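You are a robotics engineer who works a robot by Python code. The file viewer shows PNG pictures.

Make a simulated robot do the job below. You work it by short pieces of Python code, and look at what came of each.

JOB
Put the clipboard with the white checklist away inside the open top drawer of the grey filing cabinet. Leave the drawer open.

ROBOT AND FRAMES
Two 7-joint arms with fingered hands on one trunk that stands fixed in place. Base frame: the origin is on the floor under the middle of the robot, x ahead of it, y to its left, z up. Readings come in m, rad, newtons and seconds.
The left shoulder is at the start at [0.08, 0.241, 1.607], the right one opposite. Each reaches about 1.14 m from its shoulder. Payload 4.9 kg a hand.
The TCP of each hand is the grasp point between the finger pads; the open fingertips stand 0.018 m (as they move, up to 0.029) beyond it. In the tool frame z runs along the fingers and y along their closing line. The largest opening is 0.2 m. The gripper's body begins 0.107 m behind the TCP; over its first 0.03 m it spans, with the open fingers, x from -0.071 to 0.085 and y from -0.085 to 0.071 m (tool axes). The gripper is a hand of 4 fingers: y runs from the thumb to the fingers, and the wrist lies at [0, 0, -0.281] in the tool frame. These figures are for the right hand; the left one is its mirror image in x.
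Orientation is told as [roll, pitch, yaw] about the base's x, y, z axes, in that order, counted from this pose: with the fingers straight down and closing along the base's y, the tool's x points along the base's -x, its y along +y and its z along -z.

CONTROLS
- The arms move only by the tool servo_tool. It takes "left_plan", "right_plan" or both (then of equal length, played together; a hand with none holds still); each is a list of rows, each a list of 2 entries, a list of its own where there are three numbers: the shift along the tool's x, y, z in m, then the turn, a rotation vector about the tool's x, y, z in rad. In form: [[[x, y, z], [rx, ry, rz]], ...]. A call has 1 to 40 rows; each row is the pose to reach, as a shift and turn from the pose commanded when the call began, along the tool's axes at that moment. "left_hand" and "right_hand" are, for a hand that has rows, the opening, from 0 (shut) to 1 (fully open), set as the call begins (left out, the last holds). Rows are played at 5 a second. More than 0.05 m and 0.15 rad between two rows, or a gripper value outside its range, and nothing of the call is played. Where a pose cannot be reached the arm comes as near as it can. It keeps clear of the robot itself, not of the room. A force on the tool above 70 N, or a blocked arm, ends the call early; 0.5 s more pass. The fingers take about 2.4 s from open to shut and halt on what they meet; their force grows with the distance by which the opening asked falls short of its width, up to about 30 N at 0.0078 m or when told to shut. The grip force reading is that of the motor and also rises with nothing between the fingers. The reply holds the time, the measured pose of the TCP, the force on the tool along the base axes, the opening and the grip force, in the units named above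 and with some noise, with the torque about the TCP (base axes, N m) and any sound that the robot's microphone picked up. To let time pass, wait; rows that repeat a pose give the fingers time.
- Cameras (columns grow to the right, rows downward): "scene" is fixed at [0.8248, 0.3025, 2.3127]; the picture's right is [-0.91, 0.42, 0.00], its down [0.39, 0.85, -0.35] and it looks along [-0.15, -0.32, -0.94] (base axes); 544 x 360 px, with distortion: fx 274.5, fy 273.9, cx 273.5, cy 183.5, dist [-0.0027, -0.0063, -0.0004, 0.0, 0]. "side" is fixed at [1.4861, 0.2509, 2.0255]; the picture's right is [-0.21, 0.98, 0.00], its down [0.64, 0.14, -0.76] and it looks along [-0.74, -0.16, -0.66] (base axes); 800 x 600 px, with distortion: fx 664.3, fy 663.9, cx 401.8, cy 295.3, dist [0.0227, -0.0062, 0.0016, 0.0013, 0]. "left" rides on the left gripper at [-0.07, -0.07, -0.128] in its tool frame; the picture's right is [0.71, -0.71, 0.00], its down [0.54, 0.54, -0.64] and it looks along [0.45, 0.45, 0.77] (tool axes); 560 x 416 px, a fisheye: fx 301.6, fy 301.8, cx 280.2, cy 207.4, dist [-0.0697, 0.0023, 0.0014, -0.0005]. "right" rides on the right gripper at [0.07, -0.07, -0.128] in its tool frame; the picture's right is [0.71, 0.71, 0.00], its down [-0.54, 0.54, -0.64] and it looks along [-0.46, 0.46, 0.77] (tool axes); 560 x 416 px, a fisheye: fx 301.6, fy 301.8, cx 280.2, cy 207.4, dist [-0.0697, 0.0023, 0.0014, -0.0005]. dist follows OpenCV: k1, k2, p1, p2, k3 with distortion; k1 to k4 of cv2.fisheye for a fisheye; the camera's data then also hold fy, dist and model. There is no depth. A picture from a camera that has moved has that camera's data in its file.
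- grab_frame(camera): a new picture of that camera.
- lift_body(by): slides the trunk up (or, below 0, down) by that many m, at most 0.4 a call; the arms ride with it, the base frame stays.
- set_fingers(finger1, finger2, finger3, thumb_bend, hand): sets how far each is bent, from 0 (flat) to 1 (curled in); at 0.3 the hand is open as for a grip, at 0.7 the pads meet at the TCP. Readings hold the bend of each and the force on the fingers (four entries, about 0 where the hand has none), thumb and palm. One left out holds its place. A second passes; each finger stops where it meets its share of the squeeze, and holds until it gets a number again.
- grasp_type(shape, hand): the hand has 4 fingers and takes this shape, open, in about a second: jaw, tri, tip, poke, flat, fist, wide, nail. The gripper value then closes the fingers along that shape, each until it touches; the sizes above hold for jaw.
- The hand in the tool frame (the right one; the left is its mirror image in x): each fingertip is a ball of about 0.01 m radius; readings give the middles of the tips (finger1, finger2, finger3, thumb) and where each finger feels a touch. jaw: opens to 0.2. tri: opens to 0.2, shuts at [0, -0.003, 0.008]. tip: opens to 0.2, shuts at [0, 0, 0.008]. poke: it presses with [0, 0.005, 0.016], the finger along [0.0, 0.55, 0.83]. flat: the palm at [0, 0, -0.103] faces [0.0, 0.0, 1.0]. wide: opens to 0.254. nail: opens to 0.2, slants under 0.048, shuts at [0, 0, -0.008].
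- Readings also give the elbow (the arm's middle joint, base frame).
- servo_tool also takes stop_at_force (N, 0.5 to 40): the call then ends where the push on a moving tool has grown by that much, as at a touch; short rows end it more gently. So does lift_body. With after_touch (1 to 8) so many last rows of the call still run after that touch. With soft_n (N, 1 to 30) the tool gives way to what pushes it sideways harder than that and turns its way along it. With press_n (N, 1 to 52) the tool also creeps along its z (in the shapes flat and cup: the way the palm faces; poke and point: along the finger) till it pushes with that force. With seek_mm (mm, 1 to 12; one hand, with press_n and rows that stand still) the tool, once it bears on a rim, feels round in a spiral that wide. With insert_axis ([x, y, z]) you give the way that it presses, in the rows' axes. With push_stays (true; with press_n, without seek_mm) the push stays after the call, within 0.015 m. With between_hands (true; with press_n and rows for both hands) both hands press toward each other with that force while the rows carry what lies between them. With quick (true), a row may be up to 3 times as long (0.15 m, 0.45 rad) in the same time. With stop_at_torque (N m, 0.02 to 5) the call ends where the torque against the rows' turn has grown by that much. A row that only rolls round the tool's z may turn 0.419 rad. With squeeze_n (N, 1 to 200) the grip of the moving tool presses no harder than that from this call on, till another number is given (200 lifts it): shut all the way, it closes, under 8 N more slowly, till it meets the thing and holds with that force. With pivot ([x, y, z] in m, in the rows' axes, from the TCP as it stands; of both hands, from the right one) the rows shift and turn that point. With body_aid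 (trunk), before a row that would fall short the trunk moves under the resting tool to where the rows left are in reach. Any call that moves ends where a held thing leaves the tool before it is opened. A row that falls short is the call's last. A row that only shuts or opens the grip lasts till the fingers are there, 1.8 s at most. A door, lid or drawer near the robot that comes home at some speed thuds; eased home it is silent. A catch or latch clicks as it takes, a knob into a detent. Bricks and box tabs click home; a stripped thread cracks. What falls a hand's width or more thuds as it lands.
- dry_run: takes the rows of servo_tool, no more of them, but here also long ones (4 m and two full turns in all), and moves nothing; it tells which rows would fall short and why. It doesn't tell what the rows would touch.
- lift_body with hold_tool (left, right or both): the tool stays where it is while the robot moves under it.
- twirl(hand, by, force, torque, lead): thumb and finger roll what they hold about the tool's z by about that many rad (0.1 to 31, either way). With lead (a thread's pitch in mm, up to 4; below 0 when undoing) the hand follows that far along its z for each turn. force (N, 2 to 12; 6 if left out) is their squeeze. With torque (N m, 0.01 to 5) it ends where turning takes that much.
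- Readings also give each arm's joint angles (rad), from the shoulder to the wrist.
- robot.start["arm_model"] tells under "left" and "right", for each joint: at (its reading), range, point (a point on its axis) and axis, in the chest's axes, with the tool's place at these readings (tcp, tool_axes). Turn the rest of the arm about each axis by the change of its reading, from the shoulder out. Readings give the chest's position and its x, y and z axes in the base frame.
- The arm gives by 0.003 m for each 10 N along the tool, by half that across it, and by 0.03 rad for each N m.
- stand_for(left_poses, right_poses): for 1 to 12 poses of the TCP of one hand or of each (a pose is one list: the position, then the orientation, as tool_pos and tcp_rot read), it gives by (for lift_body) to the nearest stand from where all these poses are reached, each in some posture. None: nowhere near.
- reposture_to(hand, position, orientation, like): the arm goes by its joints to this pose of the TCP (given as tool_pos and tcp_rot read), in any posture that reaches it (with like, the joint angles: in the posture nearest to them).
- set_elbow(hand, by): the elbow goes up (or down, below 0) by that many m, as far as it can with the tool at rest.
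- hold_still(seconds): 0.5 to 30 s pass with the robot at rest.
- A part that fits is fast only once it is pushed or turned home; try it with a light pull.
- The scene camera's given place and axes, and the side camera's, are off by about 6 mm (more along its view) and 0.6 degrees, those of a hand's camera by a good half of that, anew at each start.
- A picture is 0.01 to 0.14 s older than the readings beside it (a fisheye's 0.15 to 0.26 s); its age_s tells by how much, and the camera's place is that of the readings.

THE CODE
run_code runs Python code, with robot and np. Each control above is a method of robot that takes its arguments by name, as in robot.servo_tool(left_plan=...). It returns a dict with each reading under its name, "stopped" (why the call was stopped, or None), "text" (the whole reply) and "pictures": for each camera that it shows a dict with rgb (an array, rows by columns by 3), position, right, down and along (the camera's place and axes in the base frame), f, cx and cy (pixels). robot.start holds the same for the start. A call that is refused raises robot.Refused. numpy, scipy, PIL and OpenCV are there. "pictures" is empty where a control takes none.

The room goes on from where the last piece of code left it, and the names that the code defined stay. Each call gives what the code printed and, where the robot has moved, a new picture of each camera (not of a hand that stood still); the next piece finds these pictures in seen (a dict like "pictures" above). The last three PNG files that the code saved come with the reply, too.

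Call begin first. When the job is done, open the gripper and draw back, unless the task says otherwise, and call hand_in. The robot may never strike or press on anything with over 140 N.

Request:
begin()

```text
The code runs in /workdir/runs/start0.
time: 0.0
left_tool_pos: [0.6748, 0.4566, 1.6084]
left_tcp_rot: [0.0, 0.0, 0.001]
left_force: [0.4, 0.3, 0.5]
left_ft_torque: [0.0, 0.01, 0.03]
left_width: 0.1999
left_grip_force: 0.1
left_shape: jaw
left_bend: [0.3, 0.3, 0.3, 0.3]
left_finger forces: [0.0, 0.0, 0.0, 0.0, 0.0, 0.1]
left_fingertips: [[-0.1101, -0.0005, 0.0085], [-0.0004, 0.1105, 0.0077], [0.1101, -0.0001, 0.0084], [0.0, -0.1098, 0.0081]]
left_joint angles: [1.065, 1.77, -1.14, 1.499, 1.754, -2.004, 2.091]
left_elbow: [0.3242, 0.6039, 1.7101]
right_tool_pos: [0.531, -0.4767, 1.5638]
right_tcp_rot: [-0.002, 0.003, 0.0]
right_force: [0.2, 0.2, 0.7]
right_ft_torque: [-0.01, -0.01, 0.01]
right_width: 0.1999
right_grip_force: 0.0
right_shape: jaw
right_bend: [0.3, 0.3, 0.3, 0.3]
right_finger forces: [0.1, 0.0, 0.0, 0.0, 0.0, 0.1]
right_fingertips: [[0.1091, 0.0008, 0.0073], [0.0, 0.1087, 0.0075], [-0.1089, 0.0004, 0.0076], [0.0, -0.1097, 0.0077]]
right_joint angles: [-0.499, 1.909, 1.26, 1.937, 1.143, 1.721, 0.049]
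right_elbow: [0.4684, -0.0755, 1.7702]
trunk travel left (down, up): [-0.625, 0.215]
chest position: [0.0086, 0.0022, 1.6059]
chest axes: [[1.0, 0.0, -0.0047], [0.0, 1.0, -0.0015], [0.0047, 0.0015, 1.0]]
at 0 s; pictures: scene, right, left, side
```

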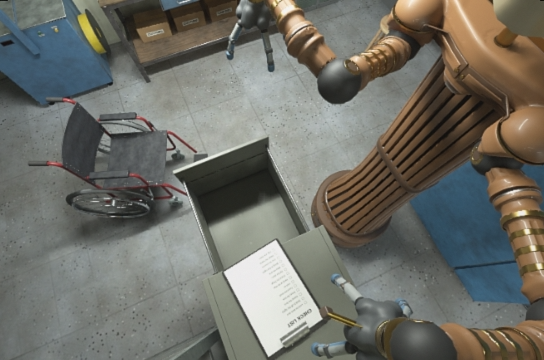

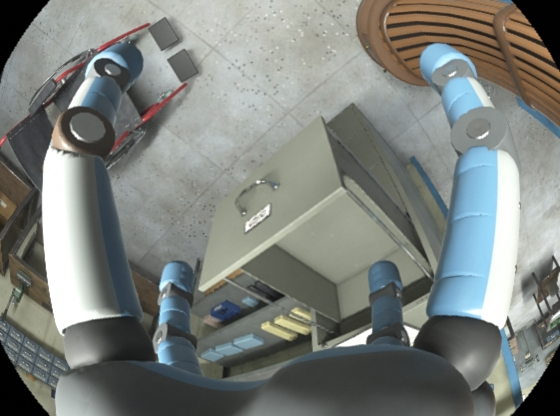

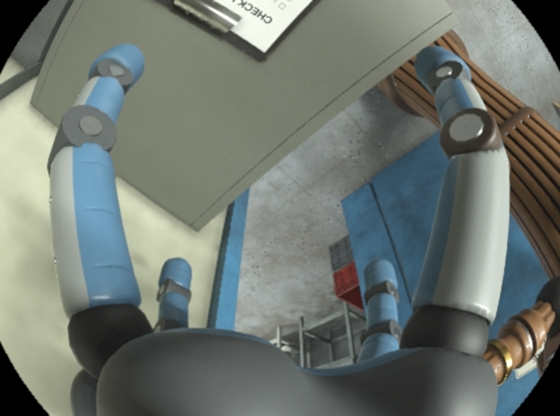

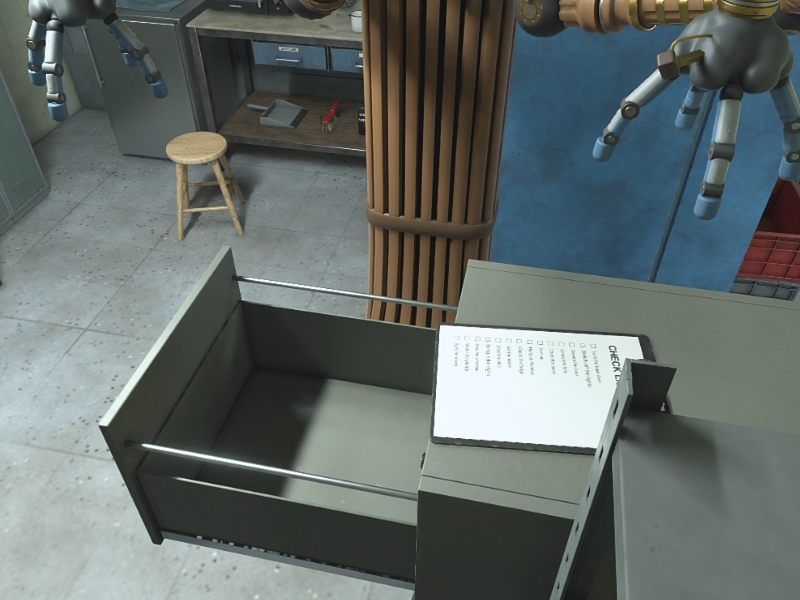

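```python
from PIL import Image
import cv2
print(robot.start.keys())
for k,p in robot.start['pictures'].items():
    print(k,{a:(b if a!='rgb' else b.shape) for a,b in p.items()})
print(robot.start['arm_model'])
def save(name,img,box=None,s=2):
    im=Image.fromarray(img)
    if box: im=im.crop(box)
    im=im.resize((int(im.width*s),int(im.height*s)),Image.LANCZOS); im.save(name)
P0=robot.start['pictures']
save('a.png',P0['scene']['rgb'],(150,120,400,360),4)
save('b.png',P0['side']['rgb'],(380,240,720,520),3)
save('c.png',P0['side']['rgb'],(80,230,480,600),2.5)
```

```text
dict_keys(['stopped', 'text', 'time', 'left_tool_pos', 'left_tcp_rot', 'left_force', 'left_ft_torque', 'left_width', 'left_grip_force', 'left_shape', 'left_bend', 'left_finger forces', 'left_fingertips', 'left_joint angles', 'left_elbow', 'right_tool_pos', 'right_tcp_rot', 'right_force', 'right_ft_torque', 'right_width', 'right_grip_force', 'right_shape', 'right_bend', 'right_finger forces', 'right_fingertips', 'right_joint angles', 'right_elbow', 'trunk travel left (down, up)', 'chest position', 'chest axes', 'pictures', 'arm_model'])
scene {'position': array([0.8248, 0.3025, 2.3127]), 'right': array([-0.9065,  0.4223,  0.    ]), 'down': array([ 0.3949,  0.8477, -0.3542]), 'along': array([-0.1496, -0.3211, -0.9352]), 'f': 274.5, 'cx': 273.5, 'cy': 183.5, 'fy': 273.9, 'dist': array([-0.0027, -0.0063, -0.0004,  0.    ,  0.    ]), 'model': 'radial', 'age_s': 0.131, 'rgb': (360, 544, 3)}
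right {'position': array([ 0.462 , -0.5453,  1.6932]), 'right': array([-7.069e-01,  7.074e-01, -1.000e-04]), 'down': array([0.5418, 0.5415, 0.6428]), 'along': array([ 0.4548,  0.4543, -0.7661]), 'f': 301.6, 'cx': 280.2, 'cy': 207.4, 'fy': 301.8, 'dist': array([-0.0697,  0.0023,  0.0014, -0.0005]), 'model': 'fisheye', 'age_s': 0.22, 'rgb': (416, 560, 3)}
left {'position': array([0.7452, 0.3877, 1.7375]), 'right': array([-0.7066, -0.7076,  0.001 ]), 'down': array([-0.5411,  0.5412,  0.6436]), 'along': array([-0.456 ,  0.4543, -0.7654]), 'f': 301.6, 'cx': 280.2, 'cy': 207.4, 'fy': 301.8, 'dist': array([-0.0697,  0.0023,  0.0014, -0.0005]), 'model': 'fisheye', 'age_s': 0.17, 'rgb': (416, 560, 3)}
side {'position': array([1.4861, 0.2509, 2.0255]), 'right': array([-0.2072,  0.9783,  0.    ]), 'down': array([ 0.6413,  0.1358, -0.7552]), 'along': array([-0.7388, -0.1565, -0.6555]), 'f': 664.3, 'cx': 401.8, 'cy': 295.3, 'fy': 663.9, 'dist': array([ 0.0227, -0.0062,  0.0016,  0.0013,  0.    ]), 'model': 'radial', 'age_s': 0.122, 'rgb': (600, 800, 3)}
{'left': {'at': [1.065, 1.76959, -1.1404, 1.50011, 1.75458, -2.00364, 2.09038], 'range': [[-1.8675, 1.8675], [-1.15192, 2.16421], [-2.56563, 2.56563], [0.03491, 2.56563], [-2.86234, 2.86234], [-2.00713, 2.00713], [-3.00197, 3.00197]], 'point': [[0.0719, 0.2383, 0.1112], [0.0724, 0.2385, 0.0009], [0.136, 0.3535, 0.0278], [0.3156, 0.6007, 0.1078], [0.4366, 0.578, 0.171], [0.6569, 0.4513, 0.2903], [0.6575, 0.4515, 0.2203]], 'axis': [[-0.0047, -0.0015, 1.0], [0.8748, -0.4845, 0.0034], [-0.474, -0.8573, -0.2009], [0.4561, -0.0438, -0.8889], [-0.7848, 0.4511, -0.4249], [-0.4959, -0.8684, -0.0061], [-0.0083, -0.0022, 1.0]], 'slides': [False, False, False, False, False, False, False], 'tcp': [0.6593, 0.452, 0.0096], 'tool_axes': [[-1.0, -0.0006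, -0.0083], [-0.0007, 1.0, 0.0022], [0.0083, 0.0022, -1.0]]}, 'right': {'at': [-0.49986, 1.90939, 1.26065, 1.93662, 1.14337, 1.72177, 0.04817], 'range': [[-1.8675, 1.8675], [-1.15192, 2.16421], [-2.56563, 2.56563], [0.03491, 2.56563], [-2.86234, 2.86234], [-2.00713, 2.00713], [-3.00197, 3.00197]], 'point': [[0.0719, -0.2435, 0.1104], [0.0724, -0.2434, 0.0001], [0.1833, -0.1828, 0.0453], [0.4571, -0.078, 0.1627], [0.5006, -0.2042, 0.1996], [0.5136, -0.4815, 0.2413], [0.5142, -0.4813, 0.1713]], 'axis': [[0.0047, 0.0015, -1.0], [0.4793, -0.8776, 0.0009], [0.8262, 0.4516, 0.3368], [0.4282, -0.1148, -0.8964], [0.0463, -0.9878, 0.1486], [0.9988, 0.0481, 0.0085], [0.0084, 0.0021, -1.0]], 'slides': [False, False, False, False, False, False, False], 'tcp': [0.5159, -0.4809, -0.0394], 'tool_axes': [[-1.0, 0.0001, -0.0084], [0.0001, 1.0, 0.0021], [0.0084, 0.0021, -1.0]]}}
at 0 s; pictures: a.png, b.png, c.png
```

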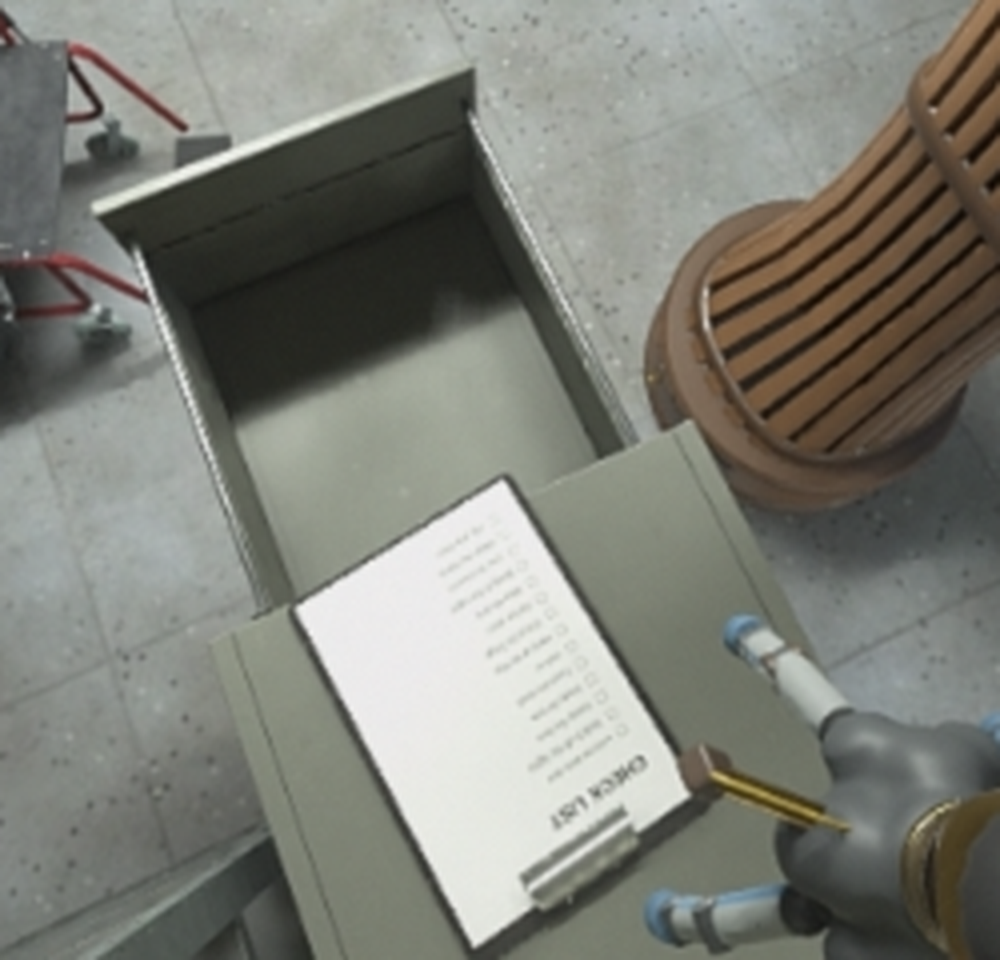

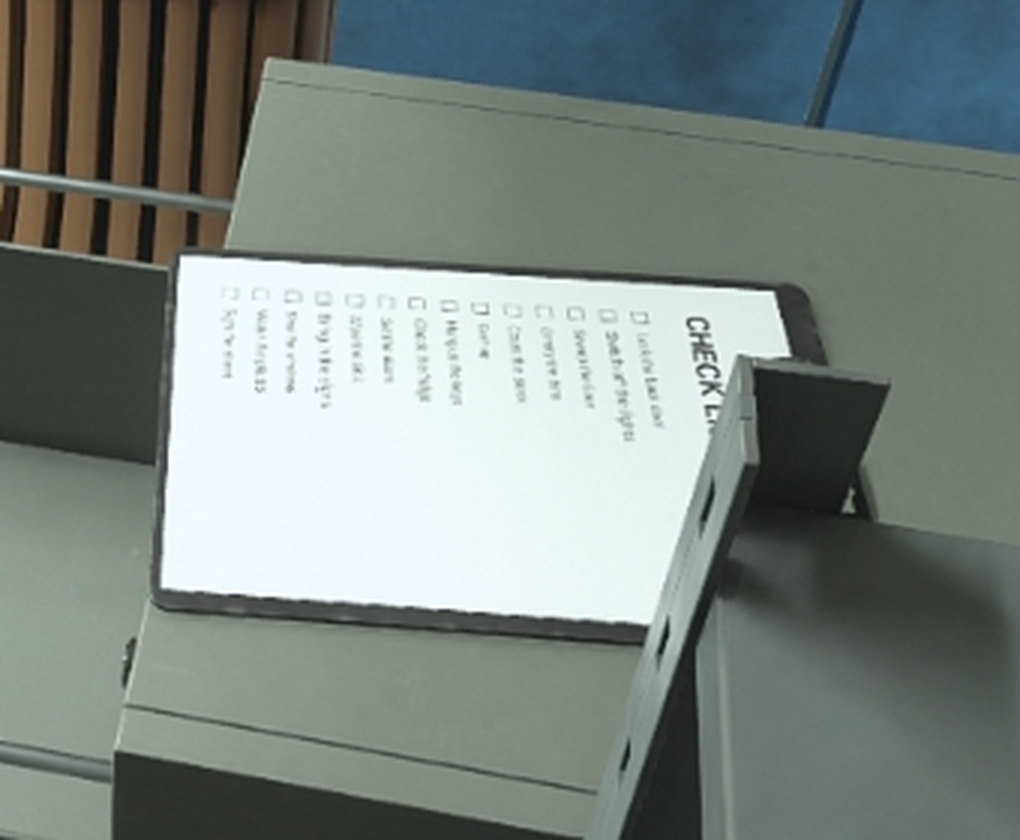

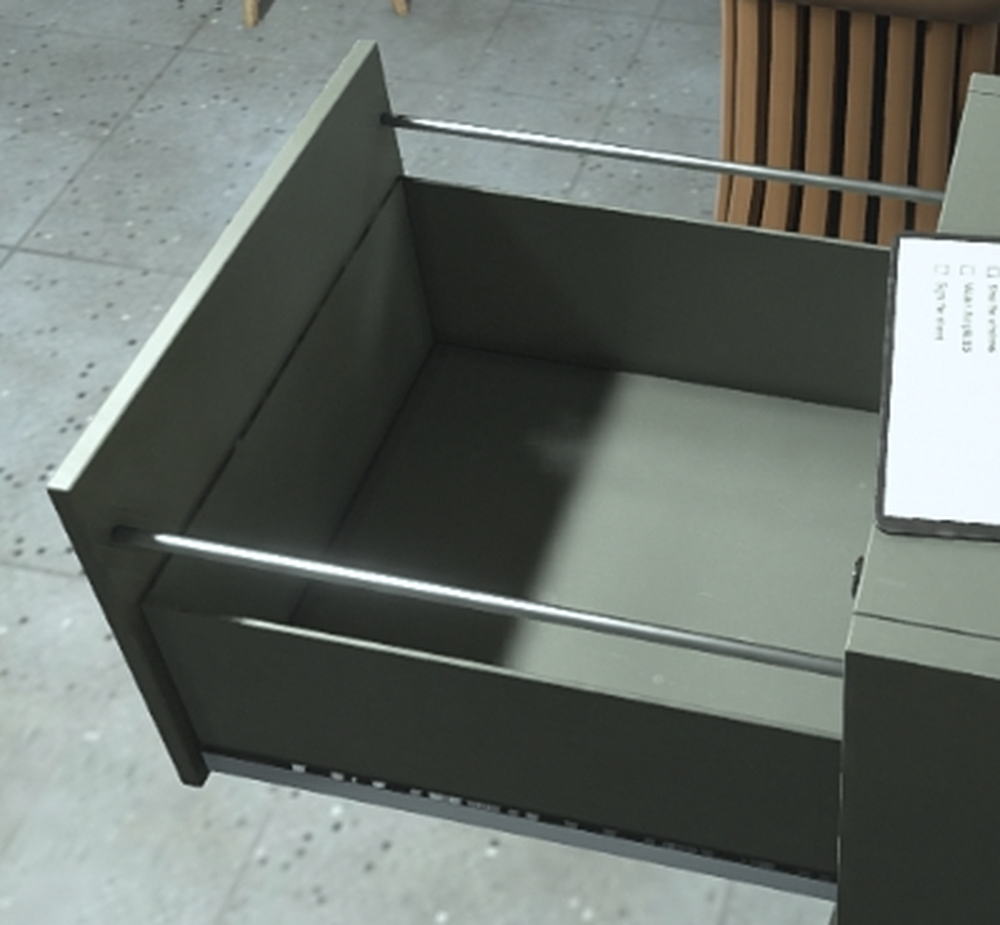

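```python
from scipy.spatial.transform import Rotation as Rot
def K(p): return np.array([[p['f'],0,p['cx']],[0,p['fy'],p['cy']],[0,0,1.]])
def ray(p,uv):
    uv=np.array(uv,float).reshape(1,1,2)
    if p['model']=='fisheye': n=cv2.fisheye.undistortPoints(uv,K(p),np.array(p['dist'][:4],float)).ravel()
    else: n=cv2.undistortPoints(uv,K(p),np.array(p['dist'],float)).ravel()
    d=n[0]*p['right']+n[1]*p['down']+p['along']
    return np.array(p['position']),d/np.linalg.norm(d)
def proj(p,X):
    X=np.atleast_2d(np.array(X,float))
    Rm=np.array([p['right'],p['down'],p['along']])
    c=(X-p['position'])@Rm.T
    if p['model']=='fisheye':
        r=np.hypot(c[:,0],c[:,1]); th=np.arctan2(r,c[:,2]); k=p['dist']
        td=th*(1+k[0]*th**2+k[1]*th**4+k[2]*th**6+k[3]*th**8)
        return np.c_[p['f']*td*c[:,0]/r+p['cx'],p['fy']*td*c[:,1]/r+p['cy']]
    return cv2.projectPoints(c,np.zeros(3),np.zeros(3),K(p),np.array(p['dist'],float))[0].reshape(-1,2)
def tri(obs):
    A=np.zeros((3,3));b=np.zeros(3);rs=[ray(p,uv) for p,uv in obs]
    for o,d in rs:
        M=np.eye(3)-np.outer(d,d);A+=M;b+=M@o
    X=np.linalg.solve(A,b)
    return X,[float(np.linalg.norm(np.cross(X-o,d))) for o,d in rs]
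def onz(p,uv,z):
    o,d=ray(p,uv); return o+d*(z-o[2])/d[2]
A=lambda u,v:(150+u/4-.5,120+v/4-.5)
B=lambda u,v:(380+u/3-.5,240+v/3-.5)
C=lambda u,v:(80+u/2.5-.5,230+v/2.5-.5)
pts={'cab near':(A(692,420),B(268,58)),'cab far':(A(212,641),B(115,750)),
'cb1':(A(506,473),B(174,249)),'cb2':(A(288,606),B(149,603)),'paper1':(A(503,477),B(180,255)),'paper2':(A(295,608),B(162,587)),'paper3':(A(690,795),B(775,292)),
'front near':(A(474,68),C(375,41)),'front far':(A(97,215),C(70,490)),'floor corner':(A(472,195),C(435,342)),
'rod near':(A(469,106),C(385,120)),'rod far':(A(133,243),C(118,534))}
np.set_printoptions(precision=4,suppress=True)
for k,(a,b) in pts.items():
    X,e=tri([(P0['scene'],a),(P0['side'],b)]); print(k,X,np.round(e,4))
```

```text
cab near [0.5706 0.1793 1.3179] [0.0036 0.0036]
cab far [1.0354 0.1767 1.3165] [0.0015 0.0015]
cb1 [0.7464 0.1529 1.3235] [0.0026 0.0026]
cb2 [0.9652 0.178  1.3217] [0.0015 0.0015]
paper1 [0.7504 0.1559 1.3238] [0.0018 0.0018]
paper2 [0.9596 0.1826 1.3269] [0.0016 0.0016]
paper3 [0.7223 0.4505 1.3309] [0.0037 0.0037]
front near [ 0.5928 -0.2567  1.2934] [0.0049 0.0049]
front far [ 1.0084 -0.2609  1.2909] [0.002 0.002]
floor corner [ 0.6049 -0.2517  0.9848] [0.0061 0.0061]
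rod near [ 0.6029 -0.2541  1.2259] [0.0073 0.0073]
rod far [ 0.995  -0.2508  1.234 ] [0.0071 0.0071]
at 0 s; pictures: none, as the robot has not moved
```

```python
R0=np.diag([-1.,1,-1])
def rpy2R(r): return Rot.from_euler('xyz',r).as_matrix()@R0
def R2rpy(R): return Rot.from_matrix(R@R0.T).as_euler('xyz')
S=dict(robot.start)
def upd(r):
    for k,v in r.items():
        if k!='pictures': S[k]=v
    return r
def pose(h): return np.array(S[h+'_tool_pos']),rpy2R(S[h+'_tcp_rot'])
def rows_for(h,wps,ds=0.025,da=0.08,start=None):
    p0,Ra=start if start is not None else pose(h)
    rows=[];pp,Rp=p0,Ra
    for p,R in wps:
        p=np.array(p,float); R=Rp if R is None else R
        rv=Rot.from_matrix(Rp.T@R).as_rotvec()
        n=max(1,int(np.ceil(max(np.linalg.norm(p-pp)/ds,np.linalg.norm(rv)/da))))
        for i in range(1,n+1):
            pi=pp+(p-pp)*i/n; Ri=Rp@Rot.from_rotvec(rv*i/n).as_matrix()
            rows.append([(Ra.T@(pi-p0)).tolist(),Rot.from_matrix(Ra.T@Ri).as_rotvec().tolist()])
        pp,Rp=p,R
    return rows
def show(h):
    print('t',S['time'],'stopped:',S['stopped'])
    for k in ['tool_pos','tcp_rot','force','ft_torque','width','grip_force','bend','finger forces','elbow','joint angles']:
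        print(' ',k,S.get(h+'_'+k),end=';')
    print()
def move(h,wps,ds=0.025,da=0.08,grip=None,quiet=False,**kw):
    rows=rows_for(h,wps,ds,da)
    assert len(rows)<=40,len(rows)
    a={h+'_plan':rows}
    if grip is not None: a[h+'_hand']=grip
    r=upd(robot.servo_tool(**a,**kw))
    if not quiet: show(h)
    ex=[l for l in r['text'].split('\n') if not l.startswith(('left_','right_','time','chest','trunk travel'))]
    if ex and not quiet: print('  >>',ex)
    return r
def dry(h,wps,ds=0.05,da=0.15):
    r=robot.dry_run(**{h+'_plan':rows_for(h,wps,ds,da)}); print(r['text']); return r
tgt=[([0.70,0.40,1.52],rpy2R([0,0,-np.pi/2]))]
dry('left',tgt)
for uv in [(628,362),(676,369),(620,410),(799,433),(623,599)]:
    print(uv,[onz(P0['side'],uv,z) for z in (1.5,1.6,1.7,1.8)])
```

```text
every row is in reach
left fingertips at the last pose, as now bent (base frame): [[0.698, 0.289, 1.514], [0.808, 0.399, 1.514], [0.698, 0.509, 1.514], [0.588, 0.399, 1.514]]
(628, 362) [array([0.9505, 0.3866, 1.5   ]), array([1.0524, 0.3608, 1.6   ]), array([1.1543, 0.3349, 1.7   ]), array([1.2563, 0.3091, 1.8   ])]
(676, 369) [array([0.9503, 0.4358, 1.5   ]), array([1.0522, 0.4006, 1.6   ]), array([1.1542, 0.3654, 1.7   ]), array([1.2562, 0.3302, 1.8   ])]
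(620, 410) [array([1.0201, 0.3758, 1.5   ]), array([1.1088, 0.352 , 1.6   ]), array([1.1974, 0.3282, 1.7   ]), array([1.2861, 0.3045, 1.8   ])]
(799, 433) [array([1.0125, 0.5427, 1.5   ]), array([1.1026, 0.4872, 1.6   ]), array([1.1928, 0.4317, 1.7   ]), array([1.2829, 0.3761, 1.8   ])]
(623, 599) [array([1.2139, 0.3708, 1.5   ]), array([1.2657, 0.3479, 1.6   ]), array([1.3175, 0.3251, 1.7   ]), array([1.3693, 0.3023, 1.8   ])]
at 0 s; pictures: scene, side
```

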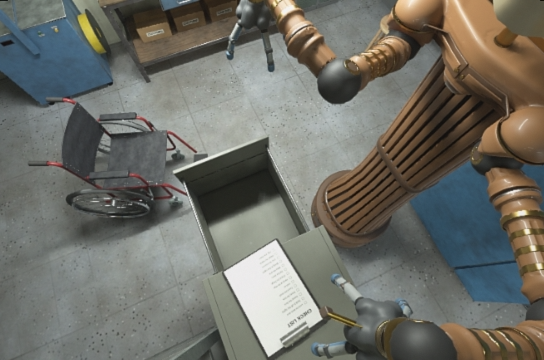

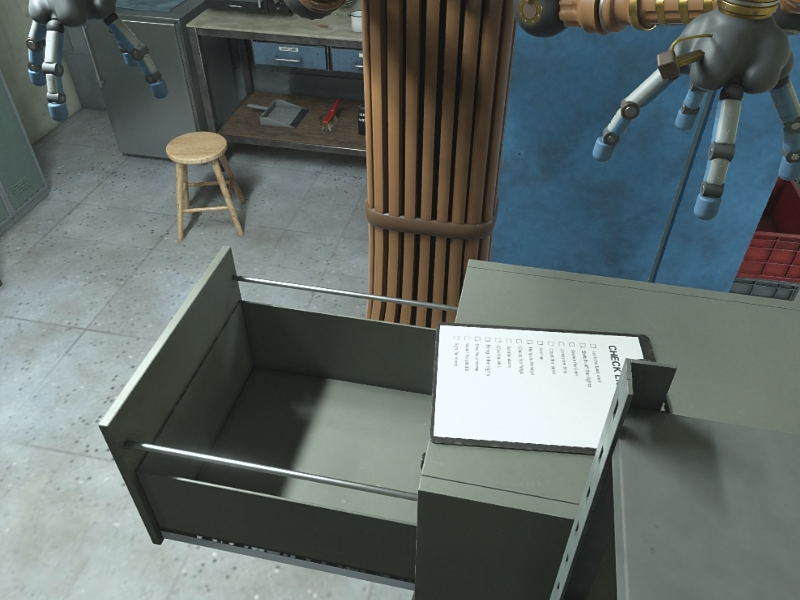

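```python
r=move('left',[([0.72,0.40,1.48],rpy2R([0,0,-np.pi/2]))],ds=0.03,da=0.1)
p=robot.grab_frame(camera='left')['pictures']['left']; L1=p
save('a.png',p['rgb'],None,2)
```

```text
t 4.3 stopped: None
  tool_pos [0.7183, 0.3994, 1.4812];  tcp_rot [-0.004, -0.001, -1.574];  force [-0.1, -0.4, 0.2];  ft_torque [0.01, -0.01, 0.01];  width 0.1999;  grip_force 0.0;  bend [0.3, 0.3, 0.3, 0.3];  finger forces [0.0, 0.0, 0.0, 0.1, 0.1, 0.0];  elbow [0.3504, 0.589, 1.6842];  joint angles [1.0, 1.728, -1.382, 1.564, 1.728, -1.758, 0.592];
  >> ["left joints allow a turn about the tool's z of: [3.491, -2.443]"]
at 4 s; pictures: scene, left, side, a.png
```

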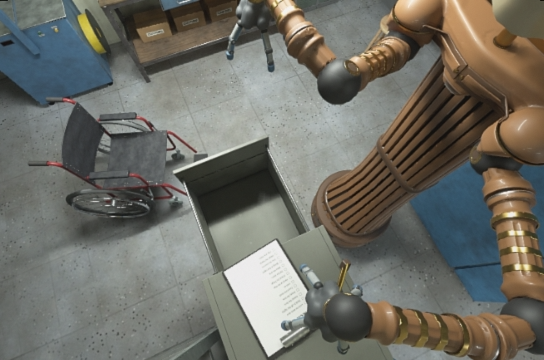

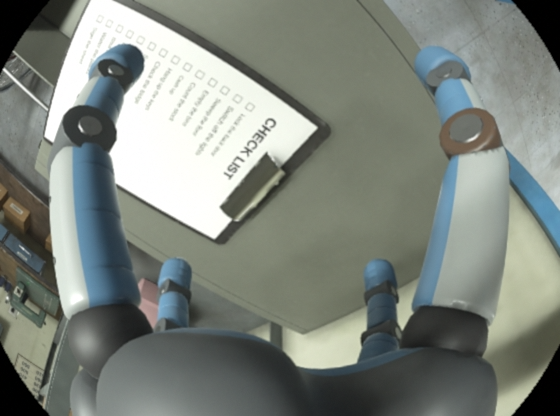

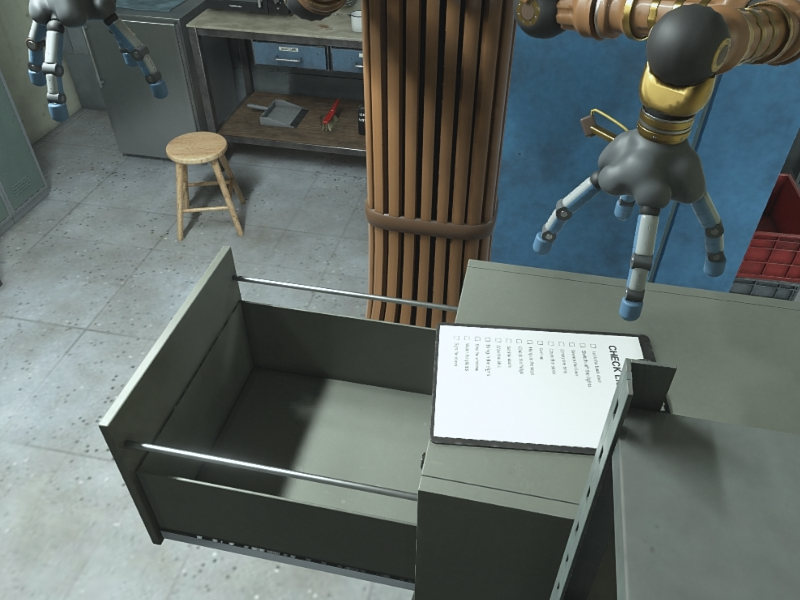

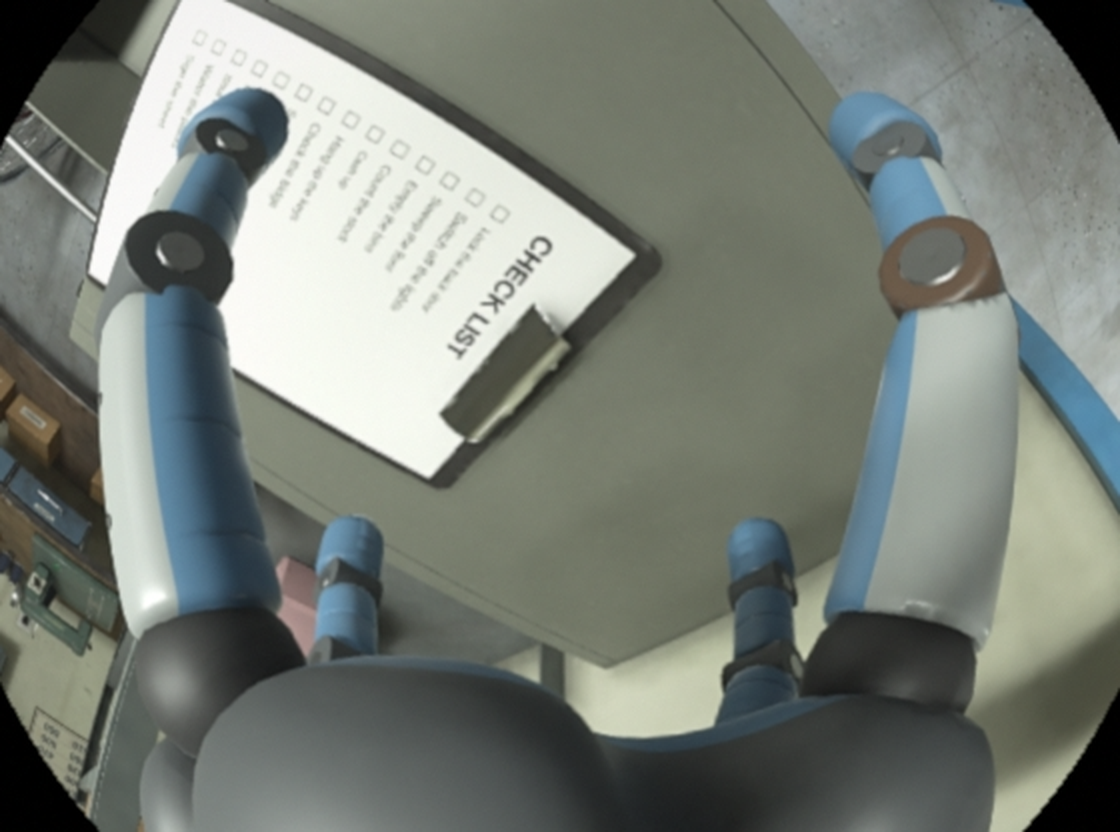

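```python
save('a.png',L1['rgb'],(200,100,350,250),6)
D=lambda u,v:(u/2-.5,v/2-.5)
for n,uv in dict(c3=(665,258),c4=(440,492),c2=(84,278),cabback=(611,668)).items(): print(n,onz(L1,D(*uv),1.321))
print(tri([(L1,D(636,255)),(P0['scene'],A(690,795)),(P0['side'],B(775,292))]))
print(tri([(L1,D(430,479)),(P0['scene'],A(476,948))]))
ims=[]
def snap(cam,box):
    p=robot.grab_frame(camera=cam)['pictures'][cam]; return p['rgb'][box[1]:box[3],box[0]:box[2]]
box=(500,100,760,340)
for b in [0.0,0.15,0.45,0.6]:
    r=upd(robot.set_fingers(finger1=b,finger2=b,finger3=b,thumb_bend=b,hand='left'))
    print(b,S['left_bend'],S['left_fingertips'],S['left_width']); ims.append(snap('side',box))
for b in [0.7,0.85,1.0]:
    r=upd(robot.set_fingers(finger1=b,finger2=0.3,finger3=0.3,thumb_bend=0.3,hand='left'))
    r=upd(robot.hold_still(seconds=0.5))
    print(b,S['left_bend'],S['left_fingertips'],S['left_width']); ims.append(snap('side',box))
r=upd(robot.grasp_type(shape='wide',hand='left'));print('wide',S['left_bend'],S['left_fingertips'],S['left_width']); ims.append(snap('side',box))
save('b.png',np.vstack([np.hstack(ims[:4]),np.hstack(ims[4:])]),None,1.6)
```

```text
c3 [0.7044 0.4623 1.321 ]
c4 [0.931  0.4889 1.321 ]
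c2 [0.9665 0.1752 1.321 ]
cabback [1.033  0.7889 1.321 ]
(array([0.7173, 0.4512, 1.3236]), [0.0035321696277811248, 0.0062428409351733445, 0.00339827560940493])
(array([0.9258, 0.4785, 1.32  ]), [0.00228646621330007, 0.0022864662133004784])
0.0 [0.07, 0.07, 0.07, 0.0] [[-0.1392, 0.0, -0.0092], [0.0003, 0.1387, -0.0092], [0.1388, 0.0002, -0.0088], [-0.0004, -0.1414, -0.013]] 0.1841
0.15 [0.15, 0.15, 0.15, 0.0] [[-0.1325, 0.0002, -0.0049], [0.0003, 0.1332, -0.0049], [0.1338, 0.0003, -0.0053], [-0.0003, -0.1328, -0.0048]] 0.1721
0.45 [0.38, 0.38, 0.38, 0.32] [[-0.0879, -0.0004, 0.0108], [-0.0003, 0.0879, 0.0107], [0.0883, -0.0008, 0.0105], [-0.0006, -0.1043, 0.0103]] 0.1214
0.6 [0.58, 0.58, 0.58, 0.6] [[-0.0378, -0.0002, 0.0093], [-0.0001, 0.0377, 0.0093], [0.0377, 0.0005, 0.0087], [-0.0001, -0.0348, 0.0075]] 0.0369
0.7 [0.7, 0.31, 0.31, 0.31] [[-0.0106, -0.0004, 0.0076], [0.0008, 0.1074, 0.0087], [0.1071, -0.0004, 0.0092], [0.0002, -0.112, 0.0082]] 0.0975
0.85 [0.85, 0.3, 0.3, 0.3] [[0.0169, -0.0002, -0.0213], [0.0, 0.1105, 0.0083], [0.1105, -0.0002, 0.0075], [-0.0003, -0.1151, 0.0072]] 0.1049
1.0 [0.99, 0.3, 0.3, 0.3] [[0.0261, 0.0002, -0.0559], [0.0, 0.1105, 0.0083], [0.1105, -0.0002, 0.0075], [-0.0003, -0.1151, 0.0072]] 0.1193
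wide [0.18, 0.11, 0.11, 0.09] [[-0.1286, -0.0003, -0.003], [0.0002, 0.1376, -0.0091], [0.1371, 0.0003, -0.0094], [0.0003, -0.1319, -0.0066]] 0.2274
at 15 s; pictures: scene, left, side, a.png, b.png
```

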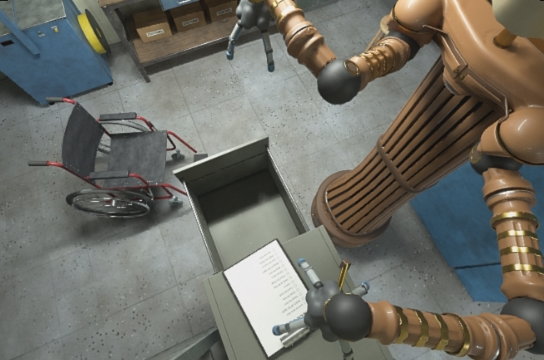

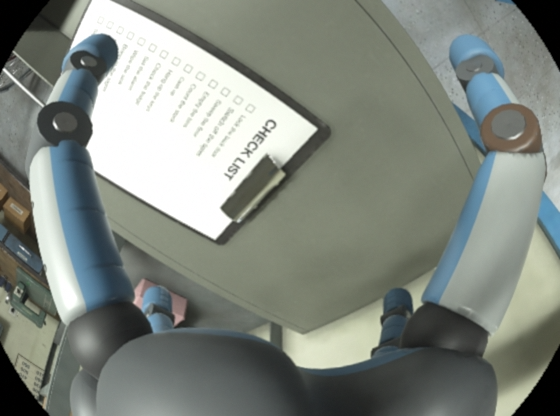

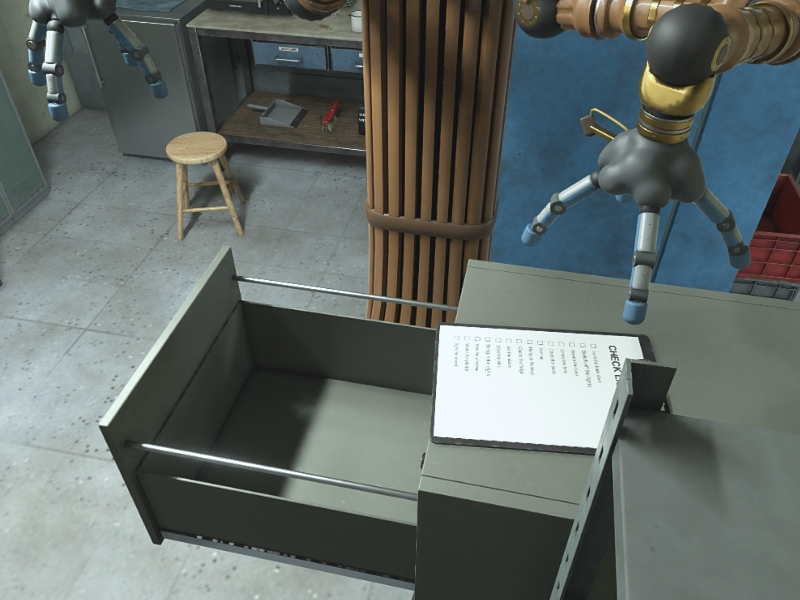

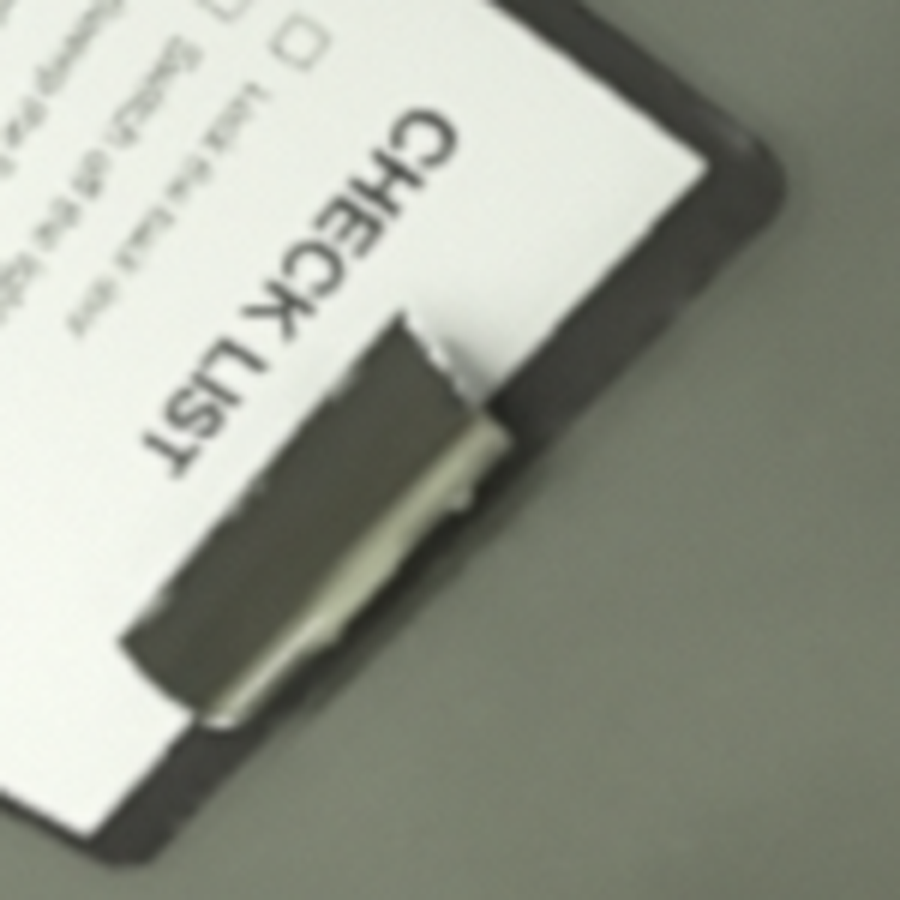

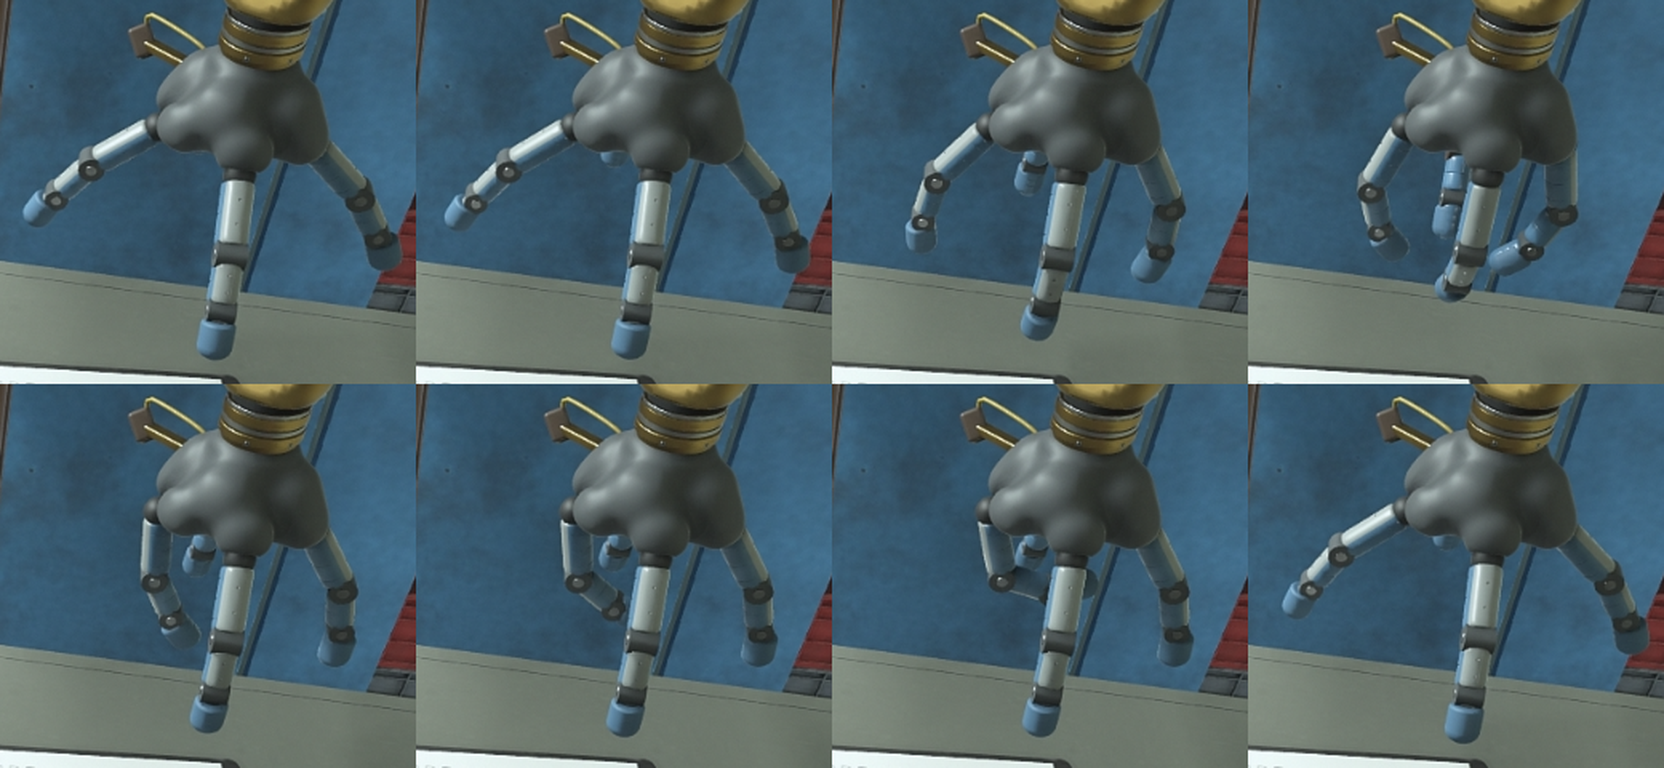

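```python
Z=[[[0,0,0],[0,0,0]]]
ims=[];PP=[]
def snap2():
    p=robot.grab_frame(camera='side')['pictures']['side'];PP.append(p);ims.append(p['rgb'][130:330,510:770])
upd(robot.servo_tool(left_plan=Z*5,left_hand=0.225/0.254));print(S['left_bend'],S['left_fingertips'],S['left_width']);snap2()
upd(robot.grasp_type(shape='jaw',hand='left'));upd(robot.servo_tool(left_plan=Z*5,left_hand=1.0))
upd(robot.set_fingers(finger1=0.22,finger3=0.22,hand='left'));upd(robot.hold_still(seconds=0.6));print(S['left_bend'],S['left_fingertips'],S['left_width']);snap2()
upd(robot.grasp_type(shape='tip',hand='left'));upd(robot.servo_tool(left_plan=Z*12,left_hand=0.05));print(S['left_bend'],S['left_fingertips'],S['left_width']);snap2()
upd(robot.grasp_type(shape='tri',hand='left'));upd(robot.servo_tool(left_plan=Z*12,left_hand=0.05));print(S['left_bend'],S['left_fingertips'],S['left_width']);snap2()
save('a.png',np.hstack(ims[:2]),None,3.5)
save('b.png',np.hstack(ims[2:]),None,3.5)
show('left')
```

```text
[0.22, 0.22, 0.22, 0.21] [[-0.1223, 0.0001, 0.0001], [-0.0004, 0.1222, 0.0015], [0.1213, 0.0001, 0.0003], [-0.0005, -0.1232, -0.0002]] 0.2244
[0.23, 0.3, 0.22, 0.3] [[-0.1214, -0.0005, 0.0018], [0.0, 0.11, 0.0078], [0.1218, 0.0006, 0.0021], [-0.0001, -0.1102, 0.0082]] 0.1485
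[0.0, 0.68, 0.0, 0.68] [[-0.1462, 0.0, -0.0133], [-0.0001, 0.0146, 0.0087], [0.1432, 0.0008, -0.0109], [0.0006, -0.0152, 0.0082]] 0.0095
[0.68, 0.68, 0.68, 0.68] [[-0.0146, 0.0, 0.0079], [-0.0001, 0.0142, 0.0075], [0.0148, -0.0004, 0.0085], [0.0002, -0.0151, 0.0088]] 0.0092
t 34.5 stopped: None
  tool_pos [0.7181, 0.3997, 1.4813];  tcp_rot [-0.004, -0.001, -1.572];  force [-0.8, -0.1, -0.8];  ft_torque [0.0, -0.02, 0.01];  width 0.0092;  grip_force 0.0;  bend [0.68, 0.68, 0.68, 0.68];  finger forces [0.1, 0.0, 0.0, 0.0, 0.0, 0.0];  elbow [0.3509, 0.5888, 1.68];  joint angles [1.0, 1.728, -1.382, 1.562, 1.73, -1.758, 0.592];
at 35 s; pictures: scene, left, side, a.png, b.png
```

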